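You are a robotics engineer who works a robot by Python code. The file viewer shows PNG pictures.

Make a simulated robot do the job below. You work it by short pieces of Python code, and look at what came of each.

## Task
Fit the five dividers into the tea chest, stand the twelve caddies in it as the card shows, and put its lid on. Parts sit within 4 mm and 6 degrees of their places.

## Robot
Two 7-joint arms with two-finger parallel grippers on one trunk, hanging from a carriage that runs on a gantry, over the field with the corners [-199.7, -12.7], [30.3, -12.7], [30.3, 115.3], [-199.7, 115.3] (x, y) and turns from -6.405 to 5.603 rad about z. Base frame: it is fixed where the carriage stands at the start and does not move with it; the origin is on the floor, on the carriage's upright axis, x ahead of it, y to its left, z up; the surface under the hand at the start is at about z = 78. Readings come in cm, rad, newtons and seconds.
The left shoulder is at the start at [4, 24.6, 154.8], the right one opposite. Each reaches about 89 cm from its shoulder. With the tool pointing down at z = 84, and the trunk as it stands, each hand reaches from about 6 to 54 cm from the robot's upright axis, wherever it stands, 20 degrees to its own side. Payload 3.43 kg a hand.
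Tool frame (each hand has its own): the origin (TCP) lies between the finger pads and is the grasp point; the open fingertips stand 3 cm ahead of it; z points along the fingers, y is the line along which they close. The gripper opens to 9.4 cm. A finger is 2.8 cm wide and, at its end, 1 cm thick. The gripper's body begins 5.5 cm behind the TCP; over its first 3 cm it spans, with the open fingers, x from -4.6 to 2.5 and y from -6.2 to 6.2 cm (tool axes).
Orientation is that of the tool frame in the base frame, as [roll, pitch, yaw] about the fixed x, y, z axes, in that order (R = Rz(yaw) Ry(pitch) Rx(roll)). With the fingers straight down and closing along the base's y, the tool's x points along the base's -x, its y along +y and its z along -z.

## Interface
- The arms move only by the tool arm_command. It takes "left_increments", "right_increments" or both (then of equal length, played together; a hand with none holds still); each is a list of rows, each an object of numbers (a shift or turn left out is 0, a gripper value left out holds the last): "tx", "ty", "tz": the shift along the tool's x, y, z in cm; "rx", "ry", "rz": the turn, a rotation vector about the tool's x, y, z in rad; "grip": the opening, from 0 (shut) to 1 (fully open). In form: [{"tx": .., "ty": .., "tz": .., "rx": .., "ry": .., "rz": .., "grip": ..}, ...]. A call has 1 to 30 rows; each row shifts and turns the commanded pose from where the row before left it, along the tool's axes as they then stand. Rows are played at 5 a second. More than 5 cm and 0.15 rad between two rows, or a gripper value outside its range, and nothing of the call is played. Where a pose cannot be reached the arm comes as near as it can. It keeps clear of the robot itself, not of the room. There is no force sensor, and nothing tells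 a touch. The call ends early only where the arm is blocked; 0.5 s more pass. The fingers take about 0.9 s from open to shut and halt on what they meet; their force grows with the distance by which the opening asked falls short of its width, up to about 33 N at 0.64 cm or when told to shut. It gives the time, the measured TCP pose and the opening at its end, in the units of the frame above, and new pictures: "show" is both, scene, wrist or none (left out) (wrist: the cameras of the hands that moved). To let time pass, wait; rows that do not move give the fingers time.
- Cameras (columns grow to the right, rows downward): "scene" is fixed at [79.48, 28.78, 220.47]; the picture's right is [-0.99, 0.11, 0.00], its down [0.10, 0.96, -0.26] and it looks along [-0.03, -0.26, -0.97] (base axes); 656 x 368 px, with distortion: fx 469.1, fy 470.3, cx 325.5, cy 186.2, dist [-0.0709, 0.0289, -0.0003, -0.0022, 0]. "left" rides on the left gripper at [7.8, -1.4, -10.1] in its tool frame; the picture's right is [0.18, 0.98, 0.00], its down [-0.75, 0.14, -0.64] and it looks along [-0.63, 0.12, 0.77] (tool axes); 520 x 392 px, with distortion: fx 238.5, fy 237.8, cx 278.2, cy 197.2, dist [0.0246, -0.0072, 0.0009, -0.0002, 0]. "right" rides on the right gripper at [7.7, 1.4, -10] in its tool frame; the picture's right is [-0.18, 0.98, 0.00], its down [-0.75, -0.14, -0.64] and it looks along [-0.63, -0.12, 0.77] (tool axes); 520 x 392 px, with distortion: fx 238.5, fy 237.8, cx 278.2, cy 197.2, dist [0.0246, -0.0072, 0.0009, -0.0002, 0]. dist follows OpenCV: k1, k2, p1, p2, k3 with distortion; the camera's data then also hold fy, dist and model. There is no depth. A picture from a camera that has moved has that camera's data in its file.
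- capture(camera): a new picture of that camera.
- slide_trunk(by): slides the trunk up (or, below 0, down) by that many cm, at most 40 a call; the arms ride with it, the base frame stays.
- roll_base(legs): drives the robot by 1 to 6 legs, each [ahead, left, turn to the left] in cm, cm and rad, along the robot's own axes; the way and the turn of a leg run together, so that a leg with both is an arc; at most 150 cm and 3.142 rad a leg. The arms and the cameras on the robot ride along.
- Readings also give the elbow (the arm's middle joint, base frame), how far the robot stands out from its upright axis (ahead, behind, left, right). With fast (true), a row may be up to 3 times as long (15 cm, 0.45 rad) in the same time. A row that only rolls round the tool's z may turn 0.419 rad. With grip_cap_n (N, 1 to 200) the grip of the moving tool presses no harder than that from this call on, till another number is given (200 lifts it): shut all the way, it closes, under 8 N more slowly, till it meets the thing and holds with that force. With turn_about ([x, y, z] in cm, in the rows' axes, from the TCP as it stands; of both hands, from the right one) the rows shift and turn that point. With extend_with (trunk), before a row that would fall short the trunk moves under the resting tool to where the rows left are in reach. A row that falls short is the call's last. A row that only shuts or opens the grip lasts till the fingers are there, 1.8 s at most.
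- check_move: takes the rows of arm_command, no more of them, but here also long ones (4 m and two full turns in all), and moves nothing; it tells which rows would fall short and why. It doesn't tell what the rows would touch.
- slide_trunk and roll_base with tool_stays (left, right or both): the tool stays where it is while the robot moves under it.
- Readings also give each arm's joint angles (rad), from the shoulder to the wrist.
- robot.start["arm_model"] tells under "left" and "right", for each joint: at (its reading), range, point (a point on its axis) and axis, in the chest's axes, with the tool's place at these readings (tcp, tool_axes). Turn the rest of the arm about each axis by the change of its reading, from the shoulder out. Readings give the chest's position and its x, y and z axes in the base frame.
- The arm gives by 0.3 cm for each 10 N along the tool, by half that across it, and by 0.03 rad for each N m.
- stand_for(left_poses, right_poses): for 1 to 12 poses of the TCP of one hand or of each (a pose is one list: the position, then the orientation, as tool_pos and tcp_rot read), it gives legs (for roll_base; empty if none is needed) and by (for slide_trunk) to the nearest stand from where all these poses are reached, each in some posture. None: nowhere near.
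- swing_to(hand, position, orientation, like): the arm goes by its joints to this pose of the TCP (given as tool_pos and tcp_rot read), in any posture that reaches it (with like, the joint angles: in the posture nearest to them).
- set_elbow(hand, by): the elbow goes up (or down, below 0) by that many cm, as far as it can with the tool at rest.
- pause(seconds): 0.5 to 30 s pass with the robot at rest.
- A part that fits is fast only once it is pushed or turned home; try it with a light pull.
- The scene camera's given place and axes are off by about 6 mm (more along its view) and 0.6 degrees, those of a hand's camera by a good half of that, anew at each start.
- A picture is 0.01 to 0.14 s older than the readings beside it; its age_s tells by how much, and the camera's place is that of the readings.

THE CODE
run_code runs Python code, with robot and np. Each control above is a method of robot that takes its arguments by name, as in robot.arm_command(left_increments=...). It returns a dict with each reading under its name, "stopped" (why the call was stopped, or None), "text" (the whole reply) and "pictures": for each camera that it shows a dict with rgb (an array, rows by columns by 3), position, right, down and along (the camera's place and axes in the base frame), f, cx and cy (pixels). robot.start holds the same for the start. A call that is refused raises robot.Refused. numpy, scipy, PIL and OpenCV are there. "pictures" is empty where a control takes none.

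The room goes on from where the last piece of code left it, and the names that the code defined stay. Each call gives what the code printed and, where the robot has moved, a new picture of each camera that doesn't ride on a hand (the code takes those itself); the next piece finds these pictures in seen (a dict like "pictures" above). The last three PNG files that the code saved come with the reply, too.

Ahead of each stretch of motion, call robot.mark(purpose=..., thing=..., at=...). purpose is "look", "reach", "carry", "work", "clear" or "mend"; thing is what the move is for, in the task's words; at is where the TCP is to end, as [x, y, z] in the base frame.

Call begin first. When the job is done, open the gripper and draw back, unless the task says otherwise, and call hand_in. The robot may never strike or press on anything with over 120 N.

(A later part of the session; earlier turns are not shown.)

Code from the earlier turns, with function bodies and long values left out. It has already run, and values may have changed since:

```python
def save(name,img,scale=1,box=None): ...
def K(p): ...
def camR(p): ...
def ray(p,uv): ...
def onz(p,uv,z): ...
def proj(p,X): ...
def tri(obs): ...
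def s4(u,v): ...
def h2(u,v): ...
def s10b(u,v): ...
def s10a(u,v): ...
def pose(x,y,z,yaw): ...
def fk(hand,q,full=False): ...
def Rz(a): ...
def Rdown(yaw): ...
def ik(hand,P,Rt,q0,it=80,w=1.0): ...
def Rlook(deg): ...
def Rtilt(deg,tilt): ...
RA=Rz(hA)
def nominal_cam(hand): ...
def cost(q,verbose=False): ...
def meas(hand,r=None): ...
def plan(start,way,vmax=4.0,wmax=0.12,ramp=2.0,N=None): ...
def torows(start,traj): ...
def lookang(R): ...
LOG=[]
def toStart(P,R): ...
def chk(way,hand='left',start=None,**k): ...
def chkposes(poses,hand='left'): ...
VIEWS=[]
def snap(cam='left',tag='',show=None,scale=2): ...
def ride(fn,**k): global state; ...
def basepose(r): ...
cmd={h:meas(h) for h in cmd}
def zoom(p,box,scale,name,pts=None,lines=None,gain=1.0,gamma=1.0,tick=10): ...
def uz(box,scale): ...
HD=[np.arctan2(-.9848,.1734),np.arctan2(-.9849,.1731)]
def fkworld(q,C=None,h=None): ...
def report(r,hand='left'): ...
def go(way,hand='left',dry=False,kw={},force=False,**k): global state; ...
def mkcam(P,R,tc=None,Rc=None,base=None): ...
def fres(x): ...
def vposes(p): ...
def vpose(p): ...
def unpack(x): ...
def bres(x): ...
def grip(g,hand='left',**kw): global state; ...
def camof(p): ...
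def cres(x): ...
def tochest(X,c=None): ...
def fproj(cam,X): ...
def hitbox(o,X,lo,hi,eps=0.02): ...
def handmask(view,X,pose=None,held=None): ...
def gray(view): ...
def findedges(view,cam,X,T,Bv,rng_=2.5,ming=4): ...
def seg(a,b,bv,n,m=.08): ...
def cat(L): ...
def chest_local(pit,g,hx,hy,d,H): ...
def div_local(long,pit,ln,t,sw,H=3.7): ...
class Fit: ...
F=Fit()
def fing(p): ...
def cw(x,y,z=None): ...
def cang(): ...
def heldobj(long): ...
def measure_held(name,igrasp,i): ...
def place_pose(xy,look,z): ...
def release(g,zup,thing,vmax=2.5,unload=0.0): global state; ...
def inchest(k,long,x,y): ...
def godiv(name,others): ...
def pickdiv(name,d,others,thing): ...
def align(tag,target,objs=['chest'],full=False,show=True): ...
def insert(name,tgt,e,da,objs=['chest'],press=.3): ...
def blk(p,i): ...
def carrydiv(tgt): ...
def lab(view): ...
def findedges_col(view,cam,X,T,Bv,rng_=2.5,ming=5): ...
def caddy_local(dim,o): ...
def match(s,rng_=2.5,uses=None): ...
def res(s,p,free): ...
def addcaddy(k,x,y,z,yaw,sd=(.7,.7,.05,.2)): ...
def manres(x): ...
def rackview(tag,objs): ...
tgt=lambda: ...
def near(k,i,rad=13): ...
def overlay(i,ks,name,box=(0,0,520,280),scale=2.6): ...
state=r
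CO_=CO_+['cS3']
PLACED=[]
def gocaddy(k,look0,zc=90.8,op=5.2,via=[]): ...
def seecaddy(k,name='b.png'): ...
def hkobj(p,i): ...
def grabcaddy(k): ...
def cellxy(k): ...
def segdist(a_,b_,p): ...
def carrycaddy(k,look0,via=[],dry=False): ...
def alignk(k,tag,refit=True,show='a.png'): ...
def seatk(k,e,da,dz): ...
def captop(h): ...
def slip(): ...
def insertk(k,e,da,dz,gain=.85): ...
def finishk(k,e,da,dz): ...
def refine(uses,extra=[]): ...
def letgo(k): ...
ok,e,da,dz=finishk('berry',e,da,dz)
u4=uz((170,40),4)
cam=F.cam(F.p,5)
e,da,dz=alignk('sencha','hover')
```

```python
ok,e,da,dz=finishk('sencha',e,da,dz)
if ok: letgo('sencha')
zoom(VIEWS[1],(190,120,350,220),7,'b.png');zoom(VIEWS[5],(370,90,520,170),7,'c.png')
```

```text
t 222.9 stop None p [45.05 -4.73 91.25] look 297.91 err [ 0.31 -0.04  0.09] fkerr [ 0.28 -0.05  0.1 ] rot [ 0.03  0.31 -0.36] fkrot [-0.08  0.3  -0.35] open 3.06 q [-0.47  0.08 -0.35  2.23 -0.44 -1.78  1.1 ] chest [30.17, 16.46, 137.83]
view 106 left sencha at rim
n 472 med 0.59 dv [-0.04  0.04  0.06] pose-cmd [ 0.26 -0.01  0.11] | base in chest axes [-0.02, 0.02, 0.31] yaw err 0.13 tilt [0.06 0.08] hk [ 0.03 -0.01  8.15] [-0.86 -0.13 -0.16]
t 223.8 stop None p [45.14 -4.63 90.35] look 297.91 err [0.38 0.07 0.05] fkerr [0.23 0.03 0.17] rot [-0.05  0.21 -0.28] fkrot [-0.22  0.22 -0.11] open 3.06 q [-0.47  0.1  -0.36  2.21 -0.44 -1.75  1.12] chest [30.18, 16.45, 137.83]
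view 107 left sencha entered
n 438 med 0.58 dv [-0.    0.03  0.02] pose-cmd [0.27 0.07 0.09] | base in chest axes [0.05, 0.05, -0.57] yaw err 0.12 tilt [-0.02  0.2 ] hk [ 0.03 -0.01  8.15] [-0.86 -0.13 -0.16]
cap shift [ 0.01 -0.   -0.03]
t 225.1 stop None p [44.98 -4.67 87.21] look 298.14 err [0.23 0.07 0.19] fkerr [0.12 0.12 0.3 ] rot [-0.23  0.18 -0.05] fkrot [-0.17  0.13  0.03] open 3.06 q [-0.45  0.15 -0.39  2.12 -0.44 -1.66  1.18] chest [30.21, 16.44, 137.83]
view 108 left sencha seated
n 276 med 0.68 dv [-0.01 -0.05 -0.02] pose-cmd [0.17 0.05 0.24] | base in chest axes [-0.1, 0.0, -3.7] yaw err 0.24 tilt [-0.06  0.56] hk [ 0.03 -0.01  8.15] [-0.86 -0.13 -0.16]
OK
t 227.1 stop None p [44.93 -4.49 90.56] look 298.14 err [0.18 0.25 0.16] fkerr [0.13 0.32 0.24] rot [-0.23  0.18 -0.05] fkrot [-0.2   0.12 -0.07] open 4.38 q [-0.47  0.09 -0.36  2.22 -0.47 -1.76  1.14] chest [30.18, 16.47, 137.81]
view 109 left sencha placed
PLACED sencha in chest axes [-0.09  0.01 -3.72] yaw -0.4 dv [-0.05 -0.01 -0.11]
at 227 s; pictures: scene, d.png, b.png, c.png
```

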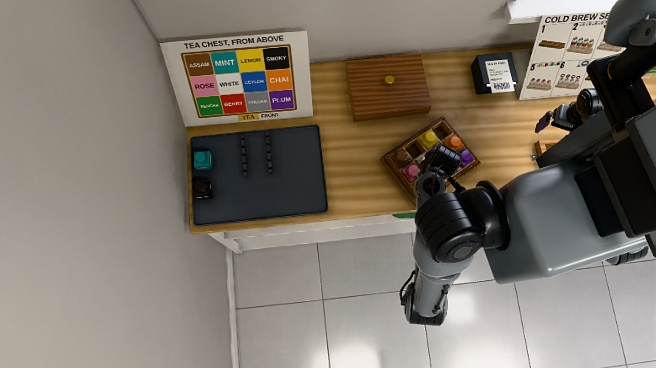

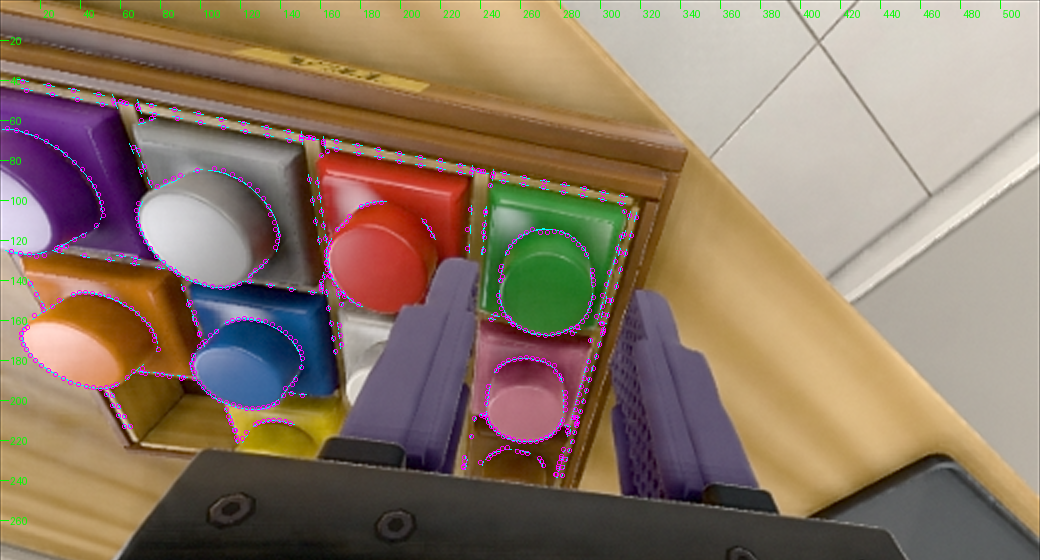

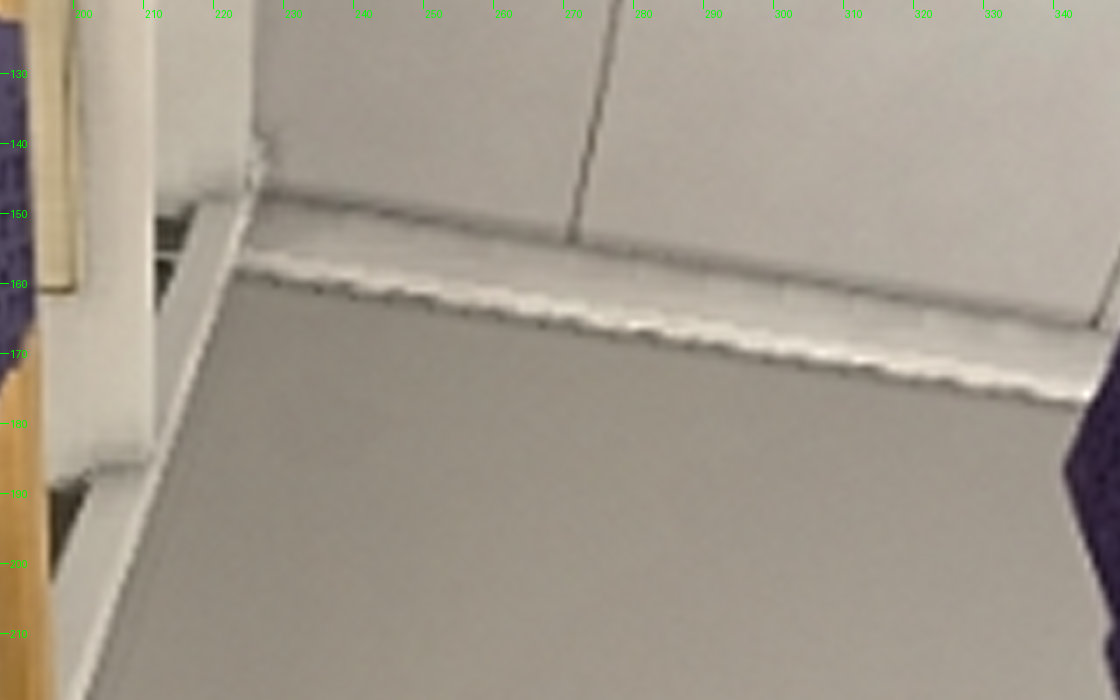

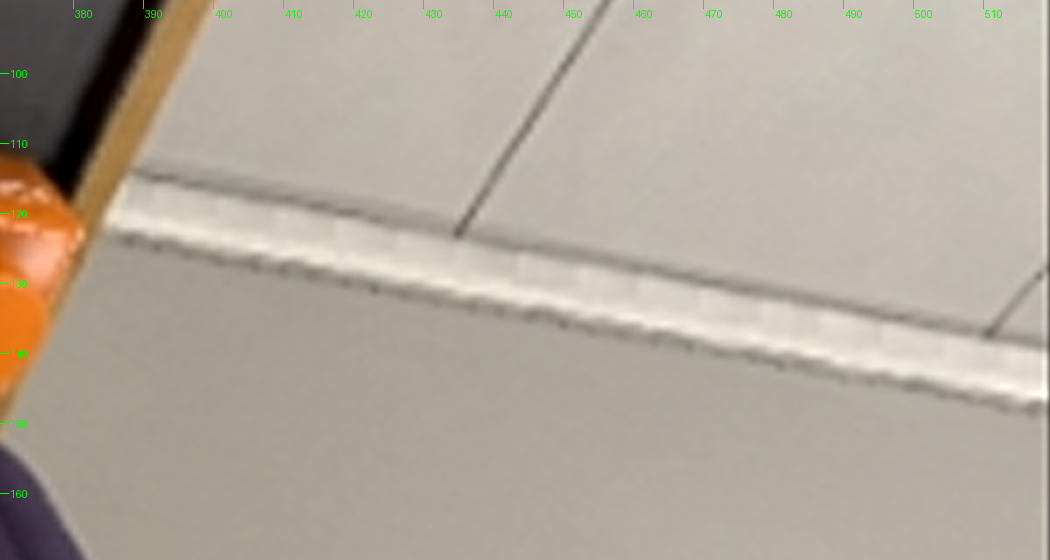

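```python
b=uz((190,120),7);c=uz((370,90),7);c1_,c5_=F.cam(F.p,1),F.cam(F.p,5)
print('floor junction',onz(c1_,b(572,243),0),onz(c5_,c(458,237),0),onz(c5_,c(988,335),0))
for z in(6,8,10): print(z,'skirting back edge',onz(c1_,b(560,321),z),onz(c5_,c(440,296),z))
Cn=np.array([30.1,16.45,137.8])
for dy in(-13,-15,-17):
    C=Cn+[0,dy,0];q=np.array(state['left_joint angles']);print('dy',dy)
    for P,l in [((112,-11.2,86.7),1),((111.8,-20.65,86.7),-6),((111.8,-20.65,95),-6),((90,-19.5,95),5),((70,-18.4,95),15),((45.4,-17,95),29),((45.4,-17,87.3),29),((35.8,-22.2,95),29),((50.4,-41,87),0),((50.4,-41,96),0),((40.4,-13.5,96),29),((40.4,-13.5,90),29)]:
        q,e_,mg,pts=ik('left',RA.T@(np.array(P)-C),RA.T@Rlook(l),q)
        print('  ',P,l,round(e_,2),q,round(mg.min(),2),'elbow',RA@pts[3]+C)
```

```text
floor junction [118.66  23.51   0.  ] [118.74  69.06   0.  ] [118.44 114.4    0.  ]
6 skirting back edge [122.53  23.3    6.  ] [121.35  66.05   6.  ]
8 skirting back edge [121.27  23.15   8.  ] [120.7   64.53   8.  ]
10 skirting back edge [120.01  22.99  10.  ] [120.05  63.02  10.  ]
dy -13
   (112, -11.2, 86.7) 1 0.0 [ 0.33  0.59  1.04  0.78  0.08 -1.45  0.2 ] 0.56 elbow [ 77.61  -2.52 113.14]
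   (111.8, -20.65, 86.7) -6 0.0 [ 0.57  0.69  0.78  0.45  0.   -1.31  0.3 ] 0.41 elbow [ 80.49  -7.19 118.07]
   (111.8, -20.65, 95) -6 0.0 [ 0.48  0.61  0.84  0.86 -0.   -1.62  0.3 ] 0.39 elbow [ 78.52  -6.32 115.35]
   (90, -19.5, 95) 5 0.0 [ 0.04  0.12  0.73  1.8   0.18 -1.92  0.57] 0.08 elbow [ 61.85   1.14 104.57]
   (70, -18.4, 95) 15 0.0 [-0.37  0.1   0.19  2.25  0.47 -1.93  1.08] 0.08 elbow [ 57.24  13.69 105.33]
   (45.4, -17, 95) 29 0.0 [-0.29  0.39 -0.72  2.34  0.29 -1.88  2.42] 0.13 elbow [ 64.63  12.45 106.33]
   (45.4, -17, 87.3) 29 0.0 [-0.34  0.35 -0.7   2.14  0.36 -1.66  2.31] 0.35 elbow [ 63.25  14.1  106.43]
   (35.8, -22.2, 95) 29 0.0 [-0.03  0.19 -0.92  2.1   0.24 -1.95  2.61] 0.06 elbow [ 58.95   3.61 104.  ]
   (50.4, -41, 87) 0 0.0 [ 0.17 -0.04 -0.31  1.52  0.13 -1.69  1.58] 0.32 elbow [ 54.32  -5.02 104.95]
   (50.4, -41, 96) 0 0.0 [ 0.23  0.01 -0.38  1.71  0.26 -1.93  1.52] 0.07 elbow [ 55.98  -6.69 105.44]
   (40.4, -13.5, 96) 29 0.0 [-0.17  0.46 -1.01  2.37  0.28 -1.91  2.7 ] 0.1 elbow [ 66.76   9.46 106.37]
   (40.4, -13.5, 90) 29 0.0 [-0.23  0.45 -0.98  2.22  0.32 -1.73  2.64] 0.28 elbow [ 66.36  11.25 106.6 ]
dy -15
   (112, -11.2, 86.7) 1 0.0 [ 0.3   0.58  1.08  0.82  0.09 -1.47  0.16] 0.54 elbow [ 77.24  -3.68 112.6 ]
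   (111.8, -20.65, 86.7) -6 0.0 [ 0.49  0.65  0.85  0.57  0.03 -1.36  0.25] 0.53 elbow [ 79.51  -8.03 116.29]
   (111.8, -20.65, 95) -6 0.0 [ 0.43  0.6   0.88  0.92  0.02 -1.64  0.25] 0.36 elbow [ 78.07  -7.37 114.49]
   (90, -19.5, 95) 5 0.0 [ 0.01  0.11  0.77  1.84  0.19 -1.93  0.53] 0.08 elbow [ 61.23   0.14 104.39]
   (70, -18.4, 95) 15 0.0 [-0.43  0.09  0.2   2.28  0.51 -1.92  1.03] 0.09 elbow [ 56.81  13.52 105.92]
   (45.4, -17, 95) 29 0.0 [-0.32  0.44 -0.75  2.38  0.29 -1.86  2.47] 0.13 elbow [ 66.04  11.7  107.17]
   (45.4, -17, 87.3) 29 0.0 [-0.38  0.4  -0.74  2.18  0.38 -1.64  2.35] 0.34 elbow [ 64.58  13.25 107.22]
   (35.8, -22.2, 95) 29 0.0 [-0.05  0.23 -0.96  2.15  0.24 -1.94  2.66] 0.07 elbow [ 60.05   2.64 104.16]
   (50.4, -41, 87) 0 0.0 [ 0.11 -0.02 -0.33  1.59  0.17 -1.7   1.56] 0.31 elbow [ 54.69  -5.11 104.49]
   (50.4, -41, 96) 0 0.0 [ 0.18  0.03 -0.39  1.78  0.26 -1.95  1.53] 0.06 elbow [ 56.46  -6.92 104.94]
   (40.4, -13.5, 96) 29 0.0 [-0.18  0.51 -1.06  2.4   0.27 -1.89  2.77] 0.11 elbow [ 68.16   8.07 107.04]
   (40.4, -13.5, 90) 29 0.0 [-0.23  0.5  -1.04  2.25  0.31 -1.71  2.7 ] 0.26 elbow [ 67.87   9.65 107.29]
dy -17
   (112, -11.2, 86.7) 1 0.0 [ 0.27  0.57  1.12  0.85  0.1  -1.48  0.12] 0.53 elbow [ 76.92  -4.88 112.17]
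   (111.8, -20.65, 86.7) -6 0.0 [ 0.44  0.63  0.91  0.65  0.05 -1.4   0.19] 0.61 elbow [ 78.77  -9.02 115.07]
   (111.8, -20.65, 95) -6 0.0 [ 0.39  0.59  0.92  0.97  0.05 -1.66  0.2 ] 0.34 elbow [ 77.67  -8.46 113.77]
   (90, -19.5, 95) 5 0.0 [-0.02  0.09  0.8   1.87  0.21 -1.94  0.48] 0.07 elbow [ 60.63  -0.89 104.25]
   (70, -18.4, 95) 15 0.0 [-0.49  0.09  0.21  2.32  0.56 -1.9   0.97] 0.1 elbow [ 56.33  13.3  106.6 ]
   (45.4, -17, 95) 29 0.0 [-0.36  0.5  -0.78  2.42  0.28 -1.83  2.53] 0.1 elbow [ 67.53  10.8  108.13]
   (45.4, -17, 87.3) 29 0.0 [-0.41  0.46 -0.77  2.21  0.39 -1.61  2.39] 0.31 elbow [ 66.03  12.21 108.1 ]
   (35.8, -22.2, 95) 29 0.0 [-0.07  0.27 -1.    2.19  0.24 -1.93  2.71] 0.07 elbow [ 61.23   1.53 104.39]
   (50.4, -41, 87) 0 0.0 [ 0.06  0.01 -0.35  1.65  0.2  -1.71  1.54] 0.3 elbow [ 55.12  -5.23 104.15]
   (50.4, -41, 96) 0 0.0 [ 0.13  0.06 -0.4   1.85  0.27 -1.96  1.54] 0.05 elbow [ 56.94  -7.14 104.54]
   (40.4, -13.5, 96) 29 0.0 [-0.18  0.55 -1.11  2.43  0.23 -1.86  2.86] 0.08 elbow [ 69.49   6.59 107.76]
   (40.4, -13.5, 90) 29 0.0 [-0.23  0.56 -1.09  2.28  0.29 -1.69  2.78] 0.22 elbow [ 69.36   7.87 108.01]
at 227 s; pictures: none, as the robot has not moved
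```

```python
for v in VIEWS:
    if v['cam']=='left' and 'pose' not in v: v['pose']=v['vp'] if 'vp' in v else vpose(v)
robot.mark(purpose='reach',thing='mint caddy',at=[111.8,-20.65,86.7])
Cold=np.array([l['r']['chest position'] for l in LOG[-60:]]).mean(0);hold=np.mean(HD)
r=robot.roll_base(legs=[[12.8,-2.3,0]]);state=r;print(r['text'])
b1,h1=basepose(r);CH=[b1];HD=[h1]
for hd in cmd:
    p_,R_=cmd[hd];cmd[hd]=(Rz(h1-hold)@(p_-Cold)+b1,Rz(h1-hold)@R_)
report(r)
v=snap('left','after roll');i=len(VIEWS)-1;F.pose(F.p,i);F.solve(['v%d'%i],uses=[(i,CO_+PLACED)],rngs=(5,3,1.5));F.show(i,'a.png',(0,0,520,280),2.6)
for (x,y,l,tx,ty) in[(111.8,-20.65,-6,45.4,-17),(112.3,-11.2,1,35.8,-22.2)]:
    pre=[((60,-18,91),Rlook(-45)),((80,-19,91),Rlook(-28)),((x,y,90.8),Rlook(l)),((x,y,86.7),Rlook(l)),((x,y,95),Rlook(l))]
    print(chkposes(pre+[((x+(tx-x)*f,y+(ty-y)*f,95),Rlook(l+(29-l)*f)) for f in np.linspace(.05,1,20)]))
```

```text
t: 228.7
left_tool_pos: [44.87, -17.51, 90.51]
left_tcp_rot: [-3.137, 0.001, 2.067]
left_opening: 4.38
left_joint angles: [-0.473, 0.089, -0.358, 2.215, -0.473, -1.758, 1.141]
left_elbow: [54.47, 16.82, 106.38]
right_tool_pos: [6.74, -26.47, 98.19]
right_tcp_rot: [-3.138, 0.001, 1.138]
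right_opening: 9.4
right_joint angles: [-0.494, 0.052, 0.058, 2.447, 0.183, -1.963, 0.415]
right_elbow: [2.19, 7.52, 106.46]
trunk travel left (down, up): [-61.1, 17.0]
robot x, y, heading: [30.04, 3.25, -1.395]
stands out: [30.1, 16.1, 33.3, 34.1]
chest position: [30.08, 3.27, 137.62]
chest axes: [[0.177, -0.9842, 0.0003], [0.9842, 0.177, -0.0001], [0.0, 0.0003, 1.0]]
t 228.7 stop None p [ 44.87 -17.51  90.51] look 298.43 err [0.05 0.32 0.3 ] fkerr [0.19 0.29 0.15] rot [-0.18  0.2   0.02] fkrot [-0.2   0.08 -0.08] open 4.38 q [-0.47  0.09 -0.36  2.21 -0.47 -1.76  1.14] chest [30.08, 3.27, 137.62]
view 110 left after roll
n 423 med|r| 0.51
  v110 [0.0208, 0.0145, 0.0488, 0.0047, 0.0042, -0.0013] sd 
None
None
at 229 s; pictures: scene, a.png
```

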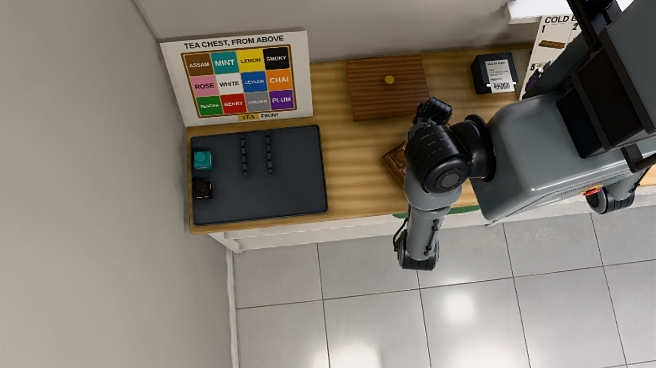

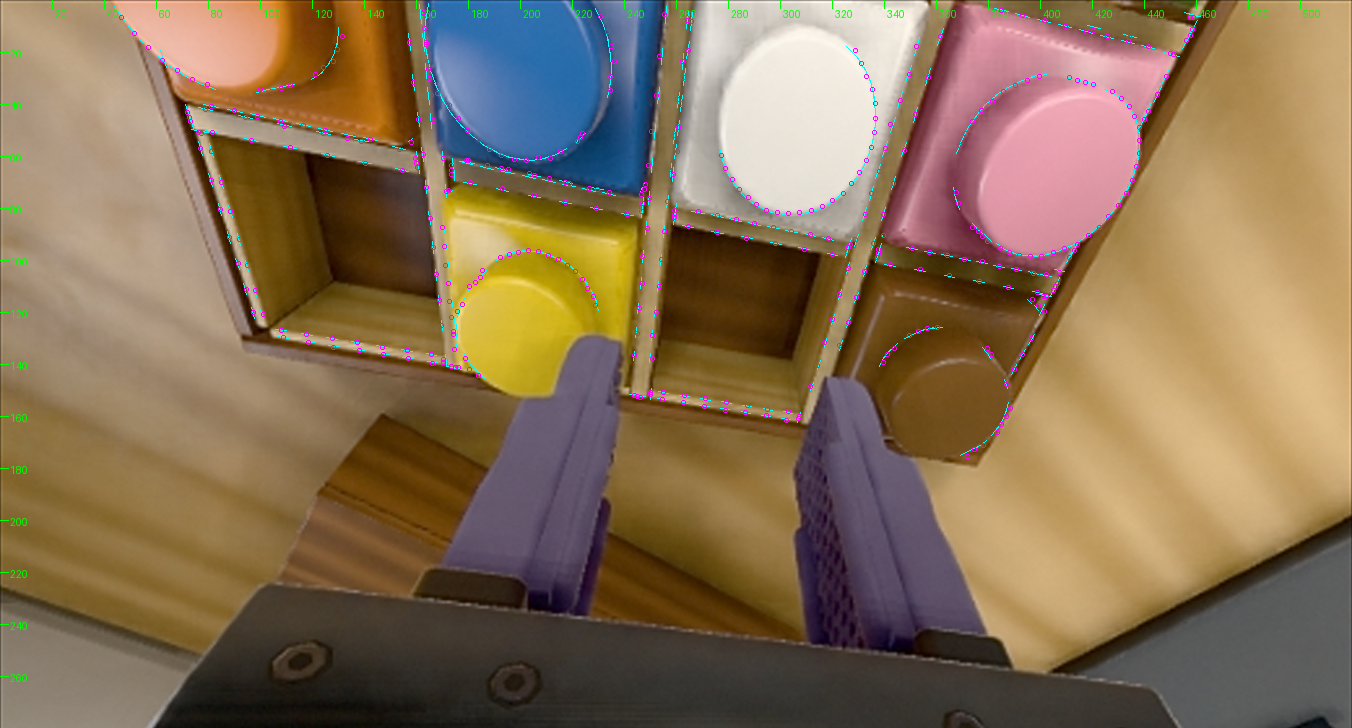

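```python
dz_=137.85-CH[0][2];CH=[np.array([30.1,3.3,137.85])]
for hd in cmd: cmd[hd]=(np.r_[cmd[hd][0][:2],cmd[hd][0][2]+(Cold[2]-b1[2])],cmd[hd][1])
cmd['left']=(cmd['left'][0]+[0,.05,0],cmd['left'][1]);print(cmd['left'][0])
i=gocaddy('mint',0,zc=90.7)
```

```text
[ 44.82 -17.78  90.4 ]
t 232.6 stop None p [112.04 -20.57  89.53] look 353.78 err [0.25 0.08 0.23] fkerr [0.29 0.09 0.29] rot [-0.36  0.21  0.02] fkrot [-0.34  0.21  0.03] open 5.15 q [ 0.52  0.65  0.82  0.62 -0.01 -1.43  0.3 ] chest [30.0, 3.23, 137.66]
view 111 left above mint
mint [111.88 -20.72  78.52] yaw -3.3 moved [ 0.09 -0.07  0.03] 2.9 n 85 med 0.42
at 233 s; pictures: scene, b.png
```

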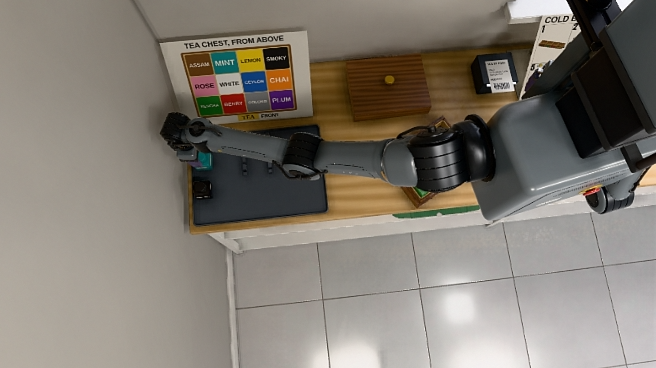

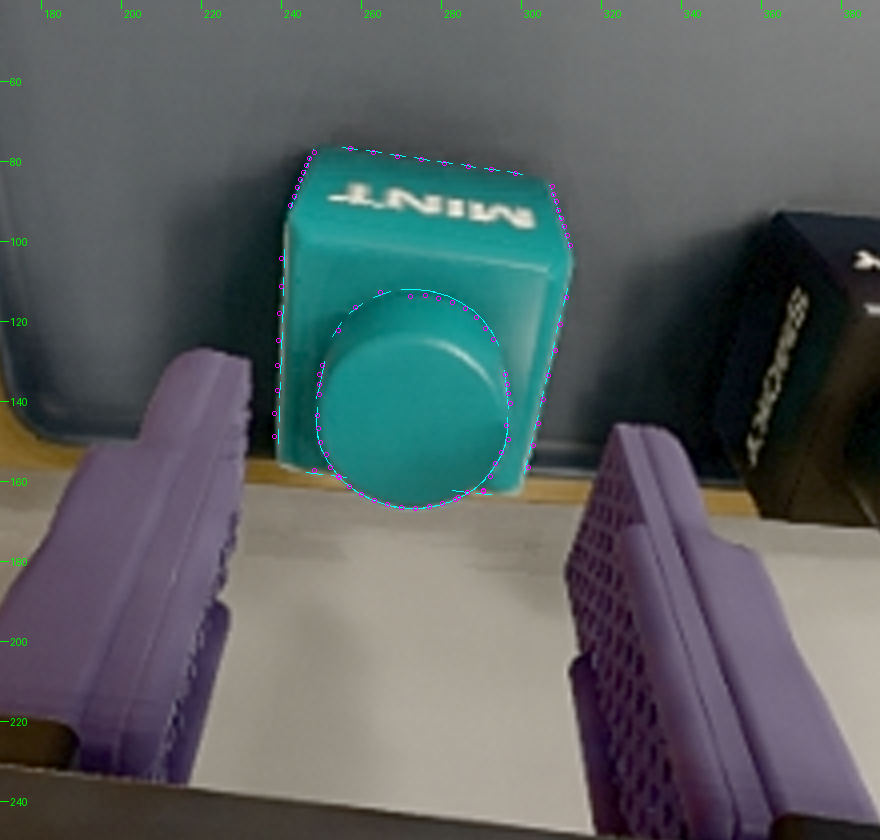

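```python
grabcaddy('mint')
KB=np.array([0.15,.1,0]);carrycaddy('mint',29)
e,da,dz=alignk('mint','hover')
```

```text
t 233.8 stop None p [111.95 -20.63  86.83] look 356.59 err [0.22 0.15 0.1 ] fkerr [0.33 0.15 0.26] rot [-0.31  0.25 -0.09] fkrot [-0.24  0.19 -0.2 ] open 5.15 q [ 0.58  0.7   0.78  0.43  0.01 -1.3   0.33] chest [30.0, 3.23, 137.66]
t 234.9 stop None p [111.96 -20.63  86.83] look 356.59 err [0.23 0.15 0.1 ] fkerr [0.33 0.15 0.26] rot [-0.31  0.25 -0.09] fkrot [-0.24  0.19 -0.2 ] open 3.07 q [ 0.58  0.7   0.78  0.43  0.01 -1.3   0.33] chest [30.0, 3.23, 137.66]
view 112 left mint gripped
in hand [0.01 0.   8.33] yaw/tilts deg [-0.4  -0.26 -0.41] n 54 med 0.39
dmin 3.0 zc 95.1
t 239.6 stop None p [ 45.24 -16.78  92.03] look 28.17 err [-0.04  0.32  0.21] fkerr [0.06 0.39 0.31] rot [-0.29  0.23 -0.14] fkrot [-0.25  0.11 -0.07] open 3.07 q [-0.43  0.26 -0.54  2.28 -0.04 -1.78  2.52] chest [30.01, 3.24, 137.69]
view 113 left mint hover
n 436 med 0.6 dv [-0.11 -0.02  0.01] pose-cmd [-0.11  0.36  0.25] | base in chest axes [-0.14, 0.34, 0.9] yaw err -0.21 tilt [0.46 0.13] hk [-0.01 -0.    8.36] [-0.25 -0.16  0.07]
at 240 s; pictures: scene, c.png, a.png
```

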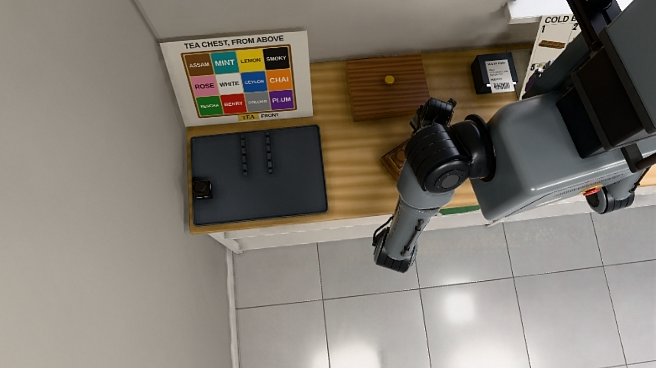

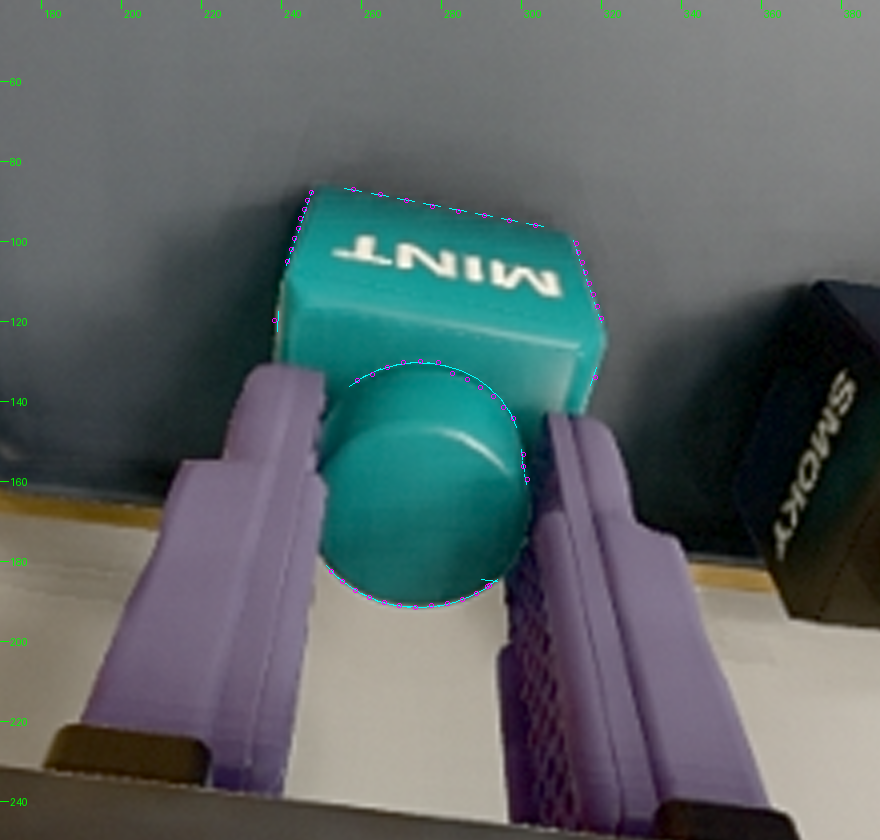

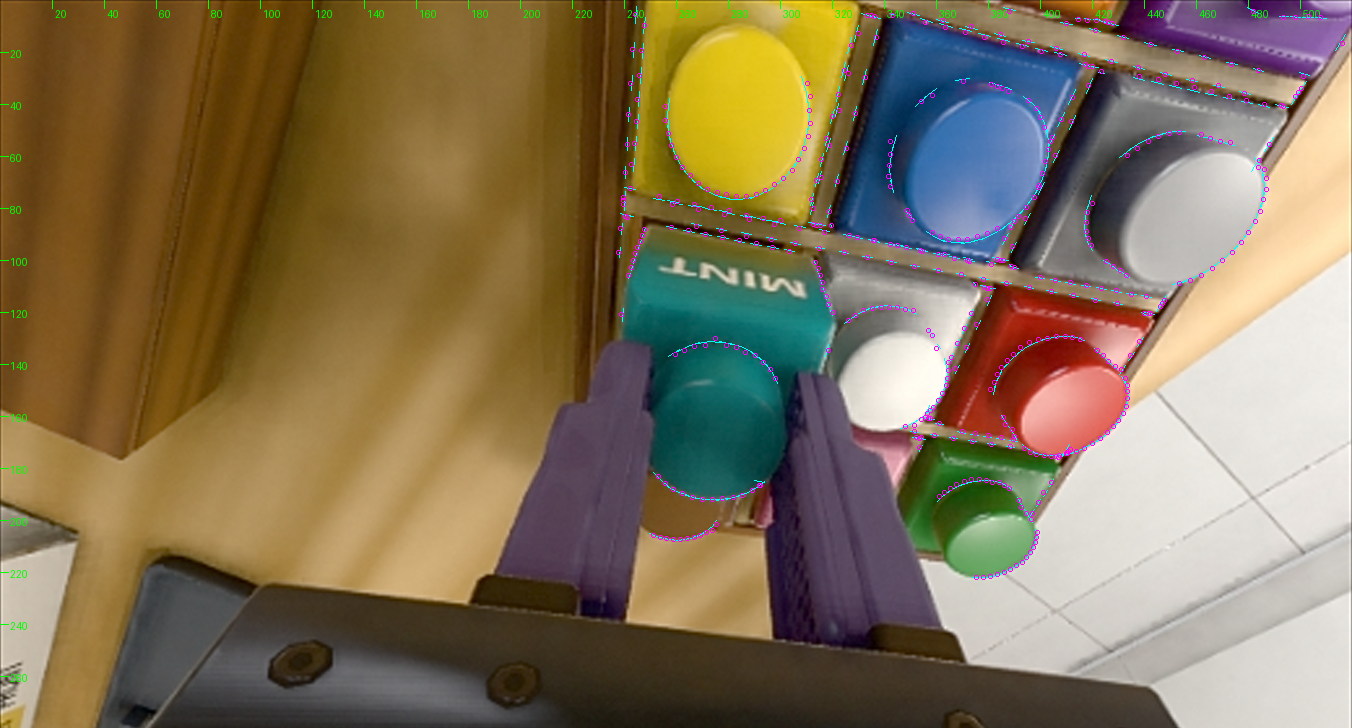

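```python
ok,e,da,dz=finishk('mint',e,da,dz)
if ok:
    letgo('mint')
    i=gocaddy('smoky',0,zc=90.7)
```

```text
t 240.5 stop None p [ 45.36 -17.01  91.37] look 28.11 err [-0.13  0.27  0.05] fkerr [-0.01  0.36  0.24] rot [-0.24  0.13 -0.32] fkrot [-0.25  0.11 -0.45] open 3.07 q [-0.43  0.26 -0.53  2.26 -0.04 -1.76  2.51] chest [30.0, 3.23, 137.69]
view 114 left mint at rim
n 441 med 0.57 dv [ 0.03 -0.01 -0.03] pose-cmd [-0.05  0.3   0.1 ] | base in chest axes [0.0, -0.0, 0.25] yaw err -0.29 tilt [0.35 0.07] hk [-0.01 -0.    8.36] [-0.25 -0.16  0.07]
t 241.6 stop None p [ 45.5  -16.99  90.56] look 28.68 err [0.01 0.29 0.03] fkerr [0.17 0.25 0.24] rot [-0.24  0.13  0.08] fkrot [-0.27  0.07  0.15] open 3.07 q [-0.43  0.26 -0.53  2.24 -0.04 -1.74  2.52] chest [30.0, 3.23, 137.69]
view 115 left mint entered
n 434 med 0.52 dv [-0.01 -0.01 -0.07] pose-cmd [0.04 0.25 0.06] | base in chest axes [0.06, -0.08, -0.58] yaw err 0.25 tilt [0.31 0.1 ] hk [-0.01 -0.    8.36] [-0.25 -0.16  0.07]
cap shift [ 0.06 -0.02 -0.08]
t 242.8 stop None p [ 45.69 -17.06  87.48] look 28.57 err [0.26 0.19 0.22] fkerr [0.32 0.23 0.26] rot [-0.17  0.24 -0.03] fkrot [-0.24  0.15 -0.01] open 3.07 q [-0.43  0.27 -0.53  2.16 -0.03 -1.65  2.51] chest [29.99, 3.24, 137.7]
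view 116 left mint seated
n 365 med 0.6 dv [-0.1  -0.01 -0.07] pose-cmd [0.14 0.24 0.14] | base in chest axes [0.09, -0.08, -3.77] yaw err 0.14 tilt [0.44 0.02] hk [-0.01 -0.    8.36] [-0.25 -0.16  0.07]
OK
t 244.8 stop None p [ 45.47 -17.02  90.4 ] look 28.57 err [0.04 0.23 0.  ] fkerr [0.1  0.22 0.19] rot [-0.27  0.18 -0.03] fkrot [-0.34  0.2   0.13] open 4.36 q [-0.43  0.27 -0.54  2.24 -0.02 -1.73  2.51] chest [30.0, 3.23, 137.69]
view 117 left mint placed
PLACED mint in chest axes [ 0.11 -0.11 -3.71] yaw 0.1 dv [-0.01 -0.   -0.16]
t 248.6 stop None p [112.56 -11.42  89.17] look 0.84 err [ 0.28 -0.24 -0.13] fkerr [ 0.31 -0.04  0.06] rot [-0.04  0.17 -0.13] fkrot [-0.02  0.22 -0.11] open 5.17 q [ 0.32  0.61  1.04  0.84 -0.04 -1.52  0.31] chest [29.98, 3.23, 137.71]
view 118 left above smoky
smoky [112.34 -11.31  78.37] yaw -0.2 moved [ 0.06 -0.13 -0.12] -1.2 n 75 med 0.46
at 249 s; pictures: scene, a.png, d.png, b.png
```

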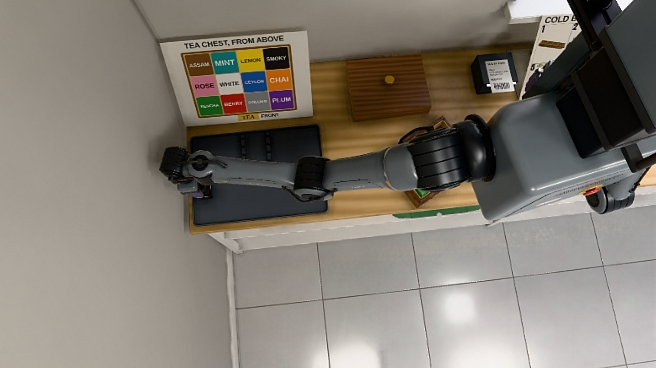

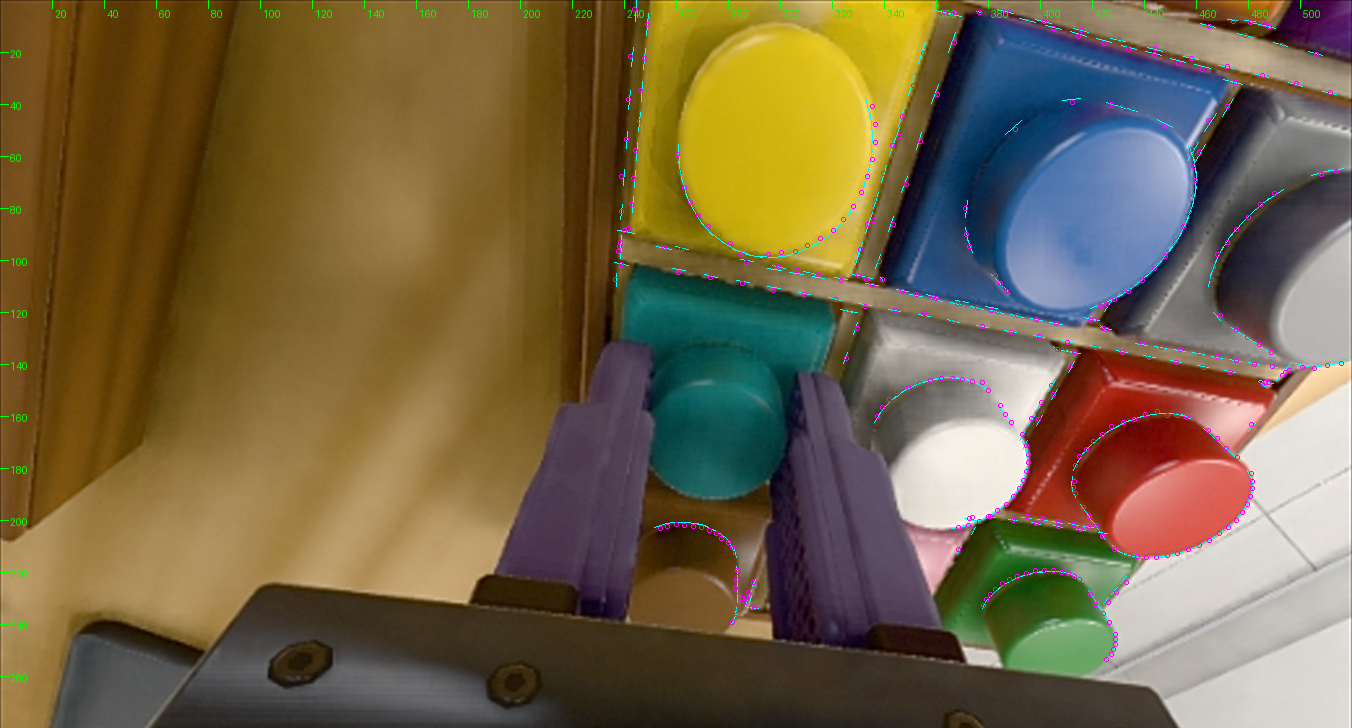

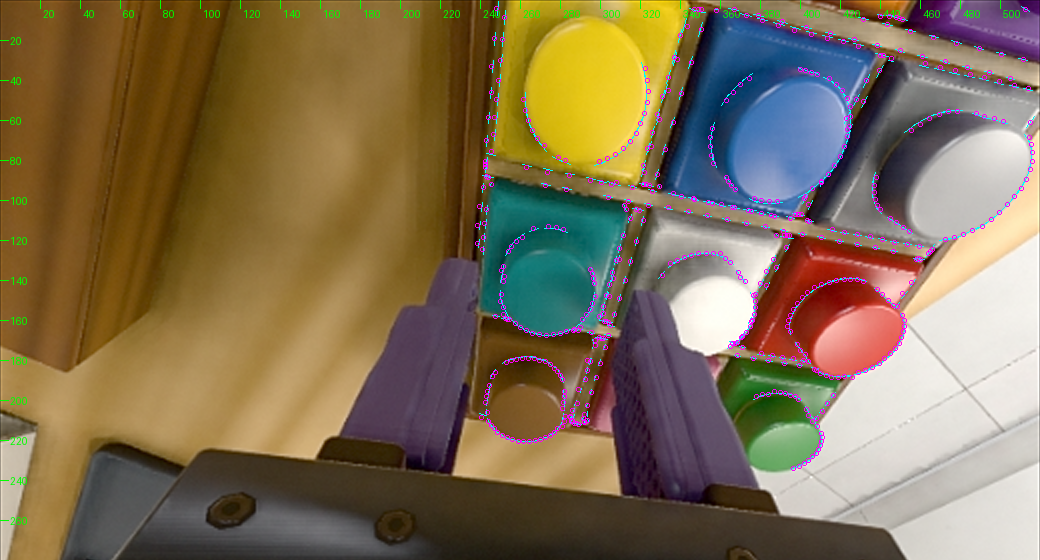

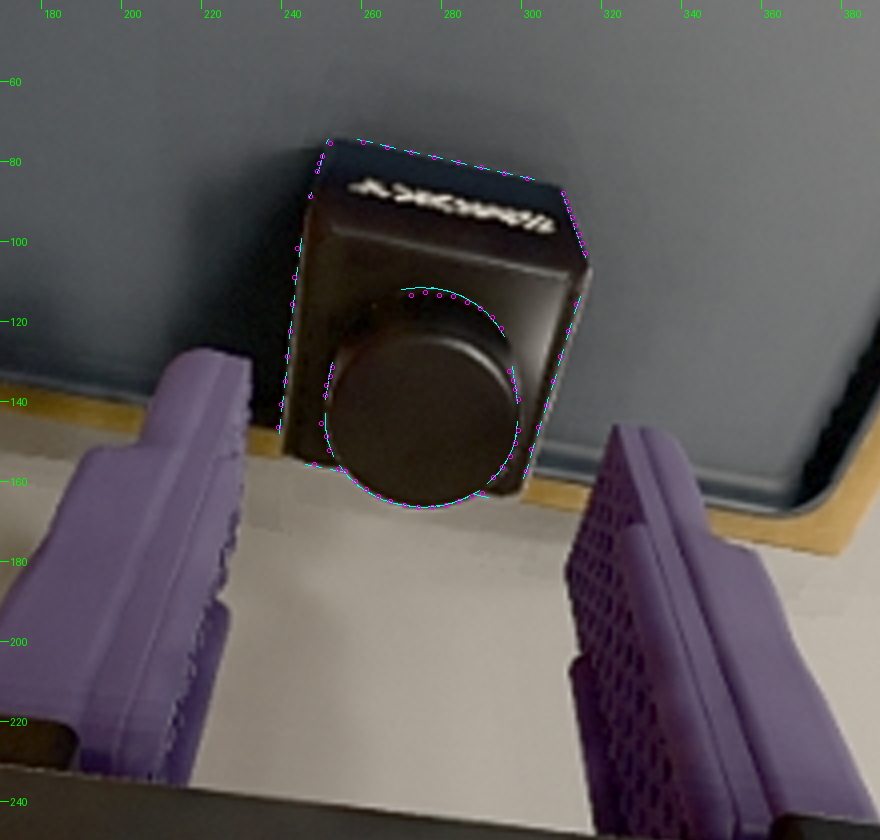

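```python
F.p['smoky'][2]=78.47
grabcaddy('smoky')
KB=np.array([0.08,.2,.1]);carrycaddy('smoky',29)
e,da,dz=alignk('smoky','hover')
```

```text
t 249.9 stop None p [112.34 -11.22  86.54] look 0.15 err [ 0.16  0.02 -0.14] fkerr [ 0.23  0.01 -0.08] rot [0.02 0.11 0.33] fkrot [-0.08  0.2   0.25] open 5.17 q [ 0.33  0.62  1.03  0.74 -0.05 -1.43  0.3 ] chest [30.03, 3.26, 137.72]
t 250.8 stop None p [112.34 -11.23  86.53] look 359.74 err [ 0.16  0.01 -0.15] fkerr [ 0.22 -0.03 -0.08] rot [-0.15  0.12 -0.08] fkrot [-0.11  0.21 -0.26] open 3.04 q [ 0.33  0.62  1.03  0.74 -0.05 -1.43  0.29] chest [30.03, 3.26, 137.72]
view 119 left smoky gripped
in hand [ 0.01 -0.01  8.08] yaw/tilts deg [-1.07 -0.16 -0.1 ] n 44 med 0.4
dmin 2.0 zc 94.8
t 256.0 stop None p [ 35.92 -22.19  91.56] look 27.65 err [0.18 0.26 0.08] fkerr [0.3  0.26 0.24] rot [-0.31 -0.1   0.02] fkrot [-0.36 -0.07  0.03] open 3.04 q [-0.17  0.1  -0.73  2.04 -0.17 -1.84  2.78] chest [30.05, 3.26, 137.68]
view 120 left smoky hover
n 271 med 0.47 dv [-0.02 -0.03  0.  ] pose-cmd [0.22 0.21 0.13] | base in chest axes [0.11, -0.2, 0.73] yaw err -0.68 tilt [-0.81  0.94] hk [ 0.02 -0.11  8.07] [-0.44  0.9  -0.34]
at 256 s; pictures: scene, c.png, a.png
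```

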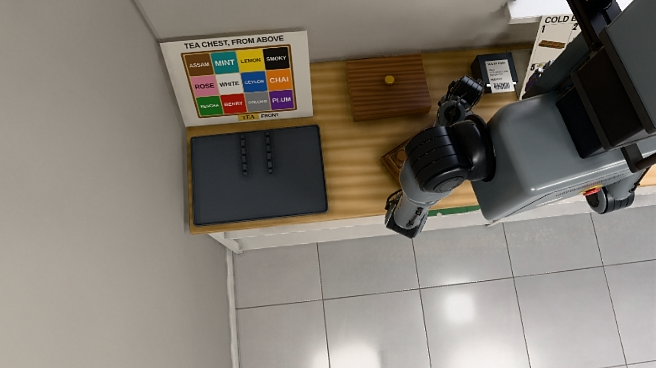

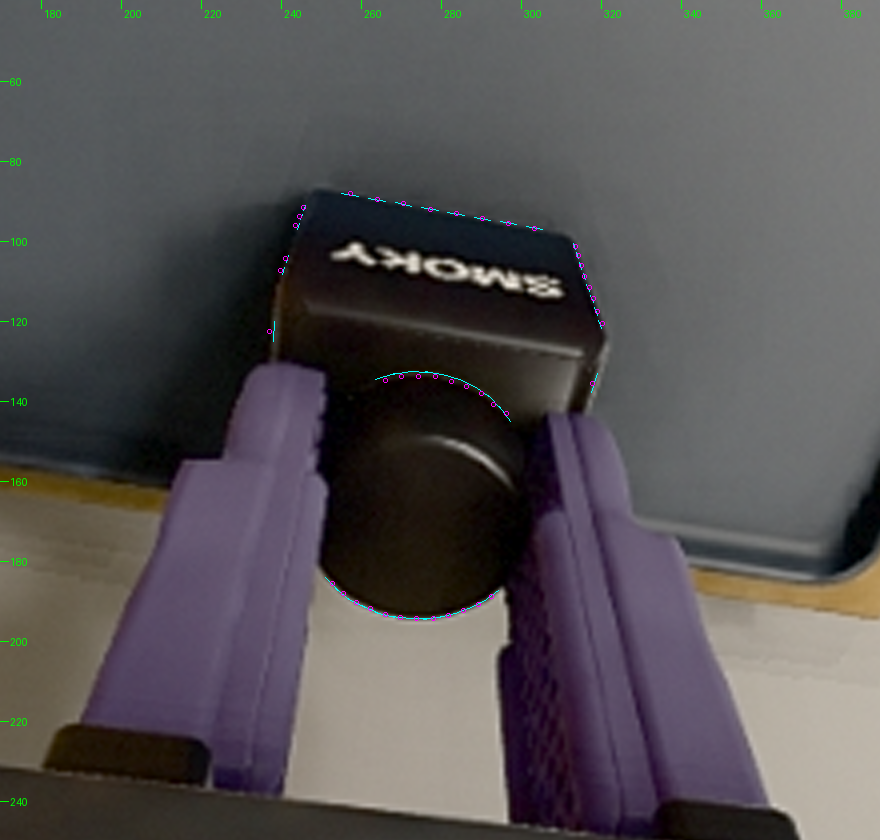

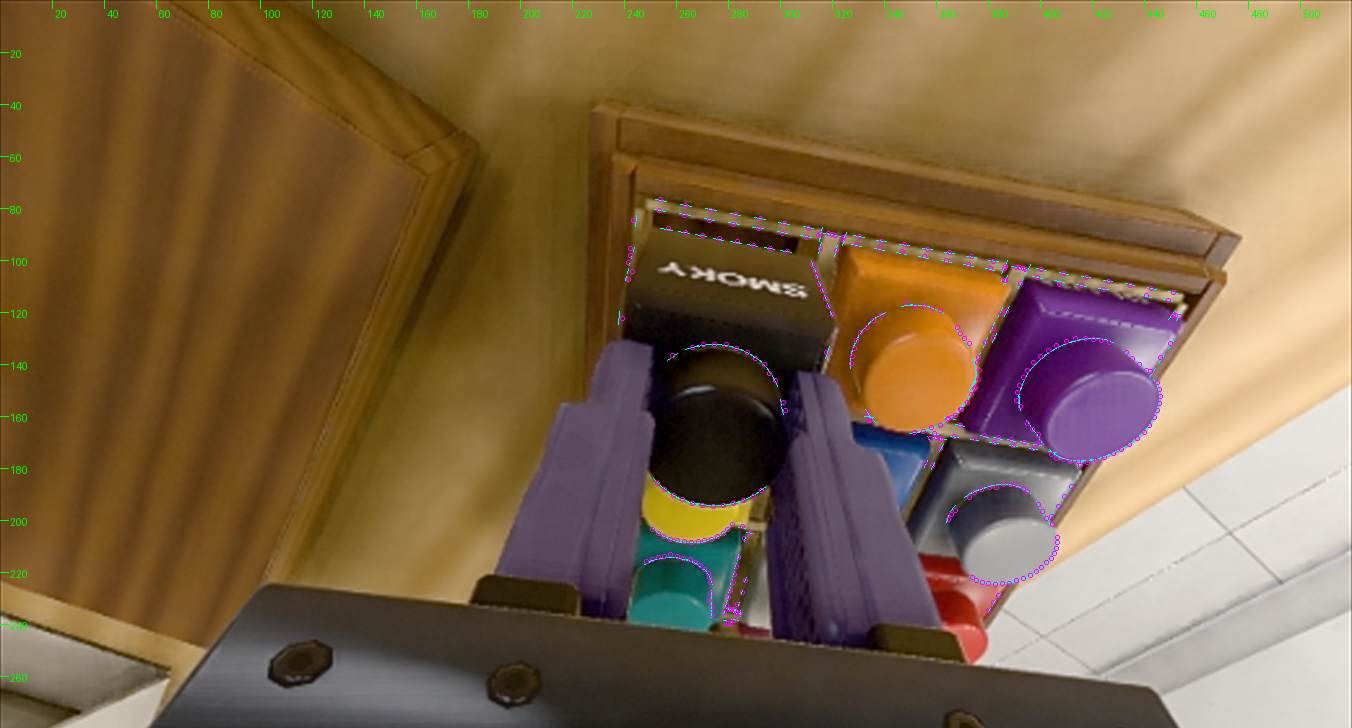

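```python
F.p['hk']=np.array([.015,-.015,8.1,np.radians(-.8),-.001,0.001])
e,da,dz=alignk('smoky','hover again',refit=False)
ok,e,da,dz=finishk('smoky',e,da,dz)
if ok: letgo('smoky')
```

```text
view 121 left smoky hover again
n 271 med 0.48 dv [-0.02 -0.03  0.  ] pose-cmd [0.22 0.21 0.13] | base in chest axes [0.11, -0.11, 0.69] yaw err -0.32 tilt [-0.01  0.28] hk [ 0.01 -0.01  8.1 ] [-0.8  -0.06  0.06]
t 257.1 stop None p [ 35.79 -22.18  90.4 ] look 27.65 err [0.16 0.24 0.17] fkerr [0.24 0.4  0.25] rot [-0.31 -0.1  -0.18] fkrot [-0.32 -0.07 -0.33] open 3.04 q [-0.17  0.11 -0.74  2.01 -0.17 -1.81  2.79] chest [30.03, 3.26, 137.68]
view 122 left smoky entered
n 248 med 0.51 dv [-0.07 -0.05  0.06] pose-cmd [0.17 0.29 0.21] | base in chest axes [0.02, 0.06, -0.47] yaw err -0.38 tilt [0.01 0.32] hk [ 0.01 -0.01  8.1 ] [-0.8  -0.06  0.06]
cap shift [ 0.03 -0.   -0.01]
t 258.5 stop None p [ 35.74 -22.26  87.18] look 27.82 err [0.1  0.2  0.33] fkerr [0.2  0.26 0.4 ] rot [-0.26  0.06 -0.  ] fkrot [-0.22  0.08 -0.09] open 3.04 q [-0.16  0.14 -0.78  1.93 -0.08 -1.71  2.75] chest [30.05, 3.27, 137.71]
view 123 left smoky seated
n 190 med 0.59 dv [-0.03  0.02 -0.06] pose-cmd [0.14 0.27 0.27] | base in chest axes [-0.04, 0.05, -3.79] yaw err -0.27 tilt [0.14 0.15] hk [ 0.01 -0.01  8.1 ] [-0.8  -0.06  0.06]
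OK
t 260.6 stop None p [ 35.63 -22.28  90.69] look 28.05 err [-0.01  0.18  0.29] fkerr [0.1  0.27 0.31] rot [-0.05  0.17  0.23] fkrot [-0.11  0.08  0.16] open 4.39 q [-0.15  0.13 -0.78  2.01 -0.07 -1.81  2.74] chest [30.03, 3.27, 137.69]
view 124 left smoky placed
PLACED smoky in chest axes [-0.05  0.02 -3.78] yaw -0.6 dv [-0.06 -0.08 -0.01]
at 261 s; pictures: scene, a.png, d.png
```

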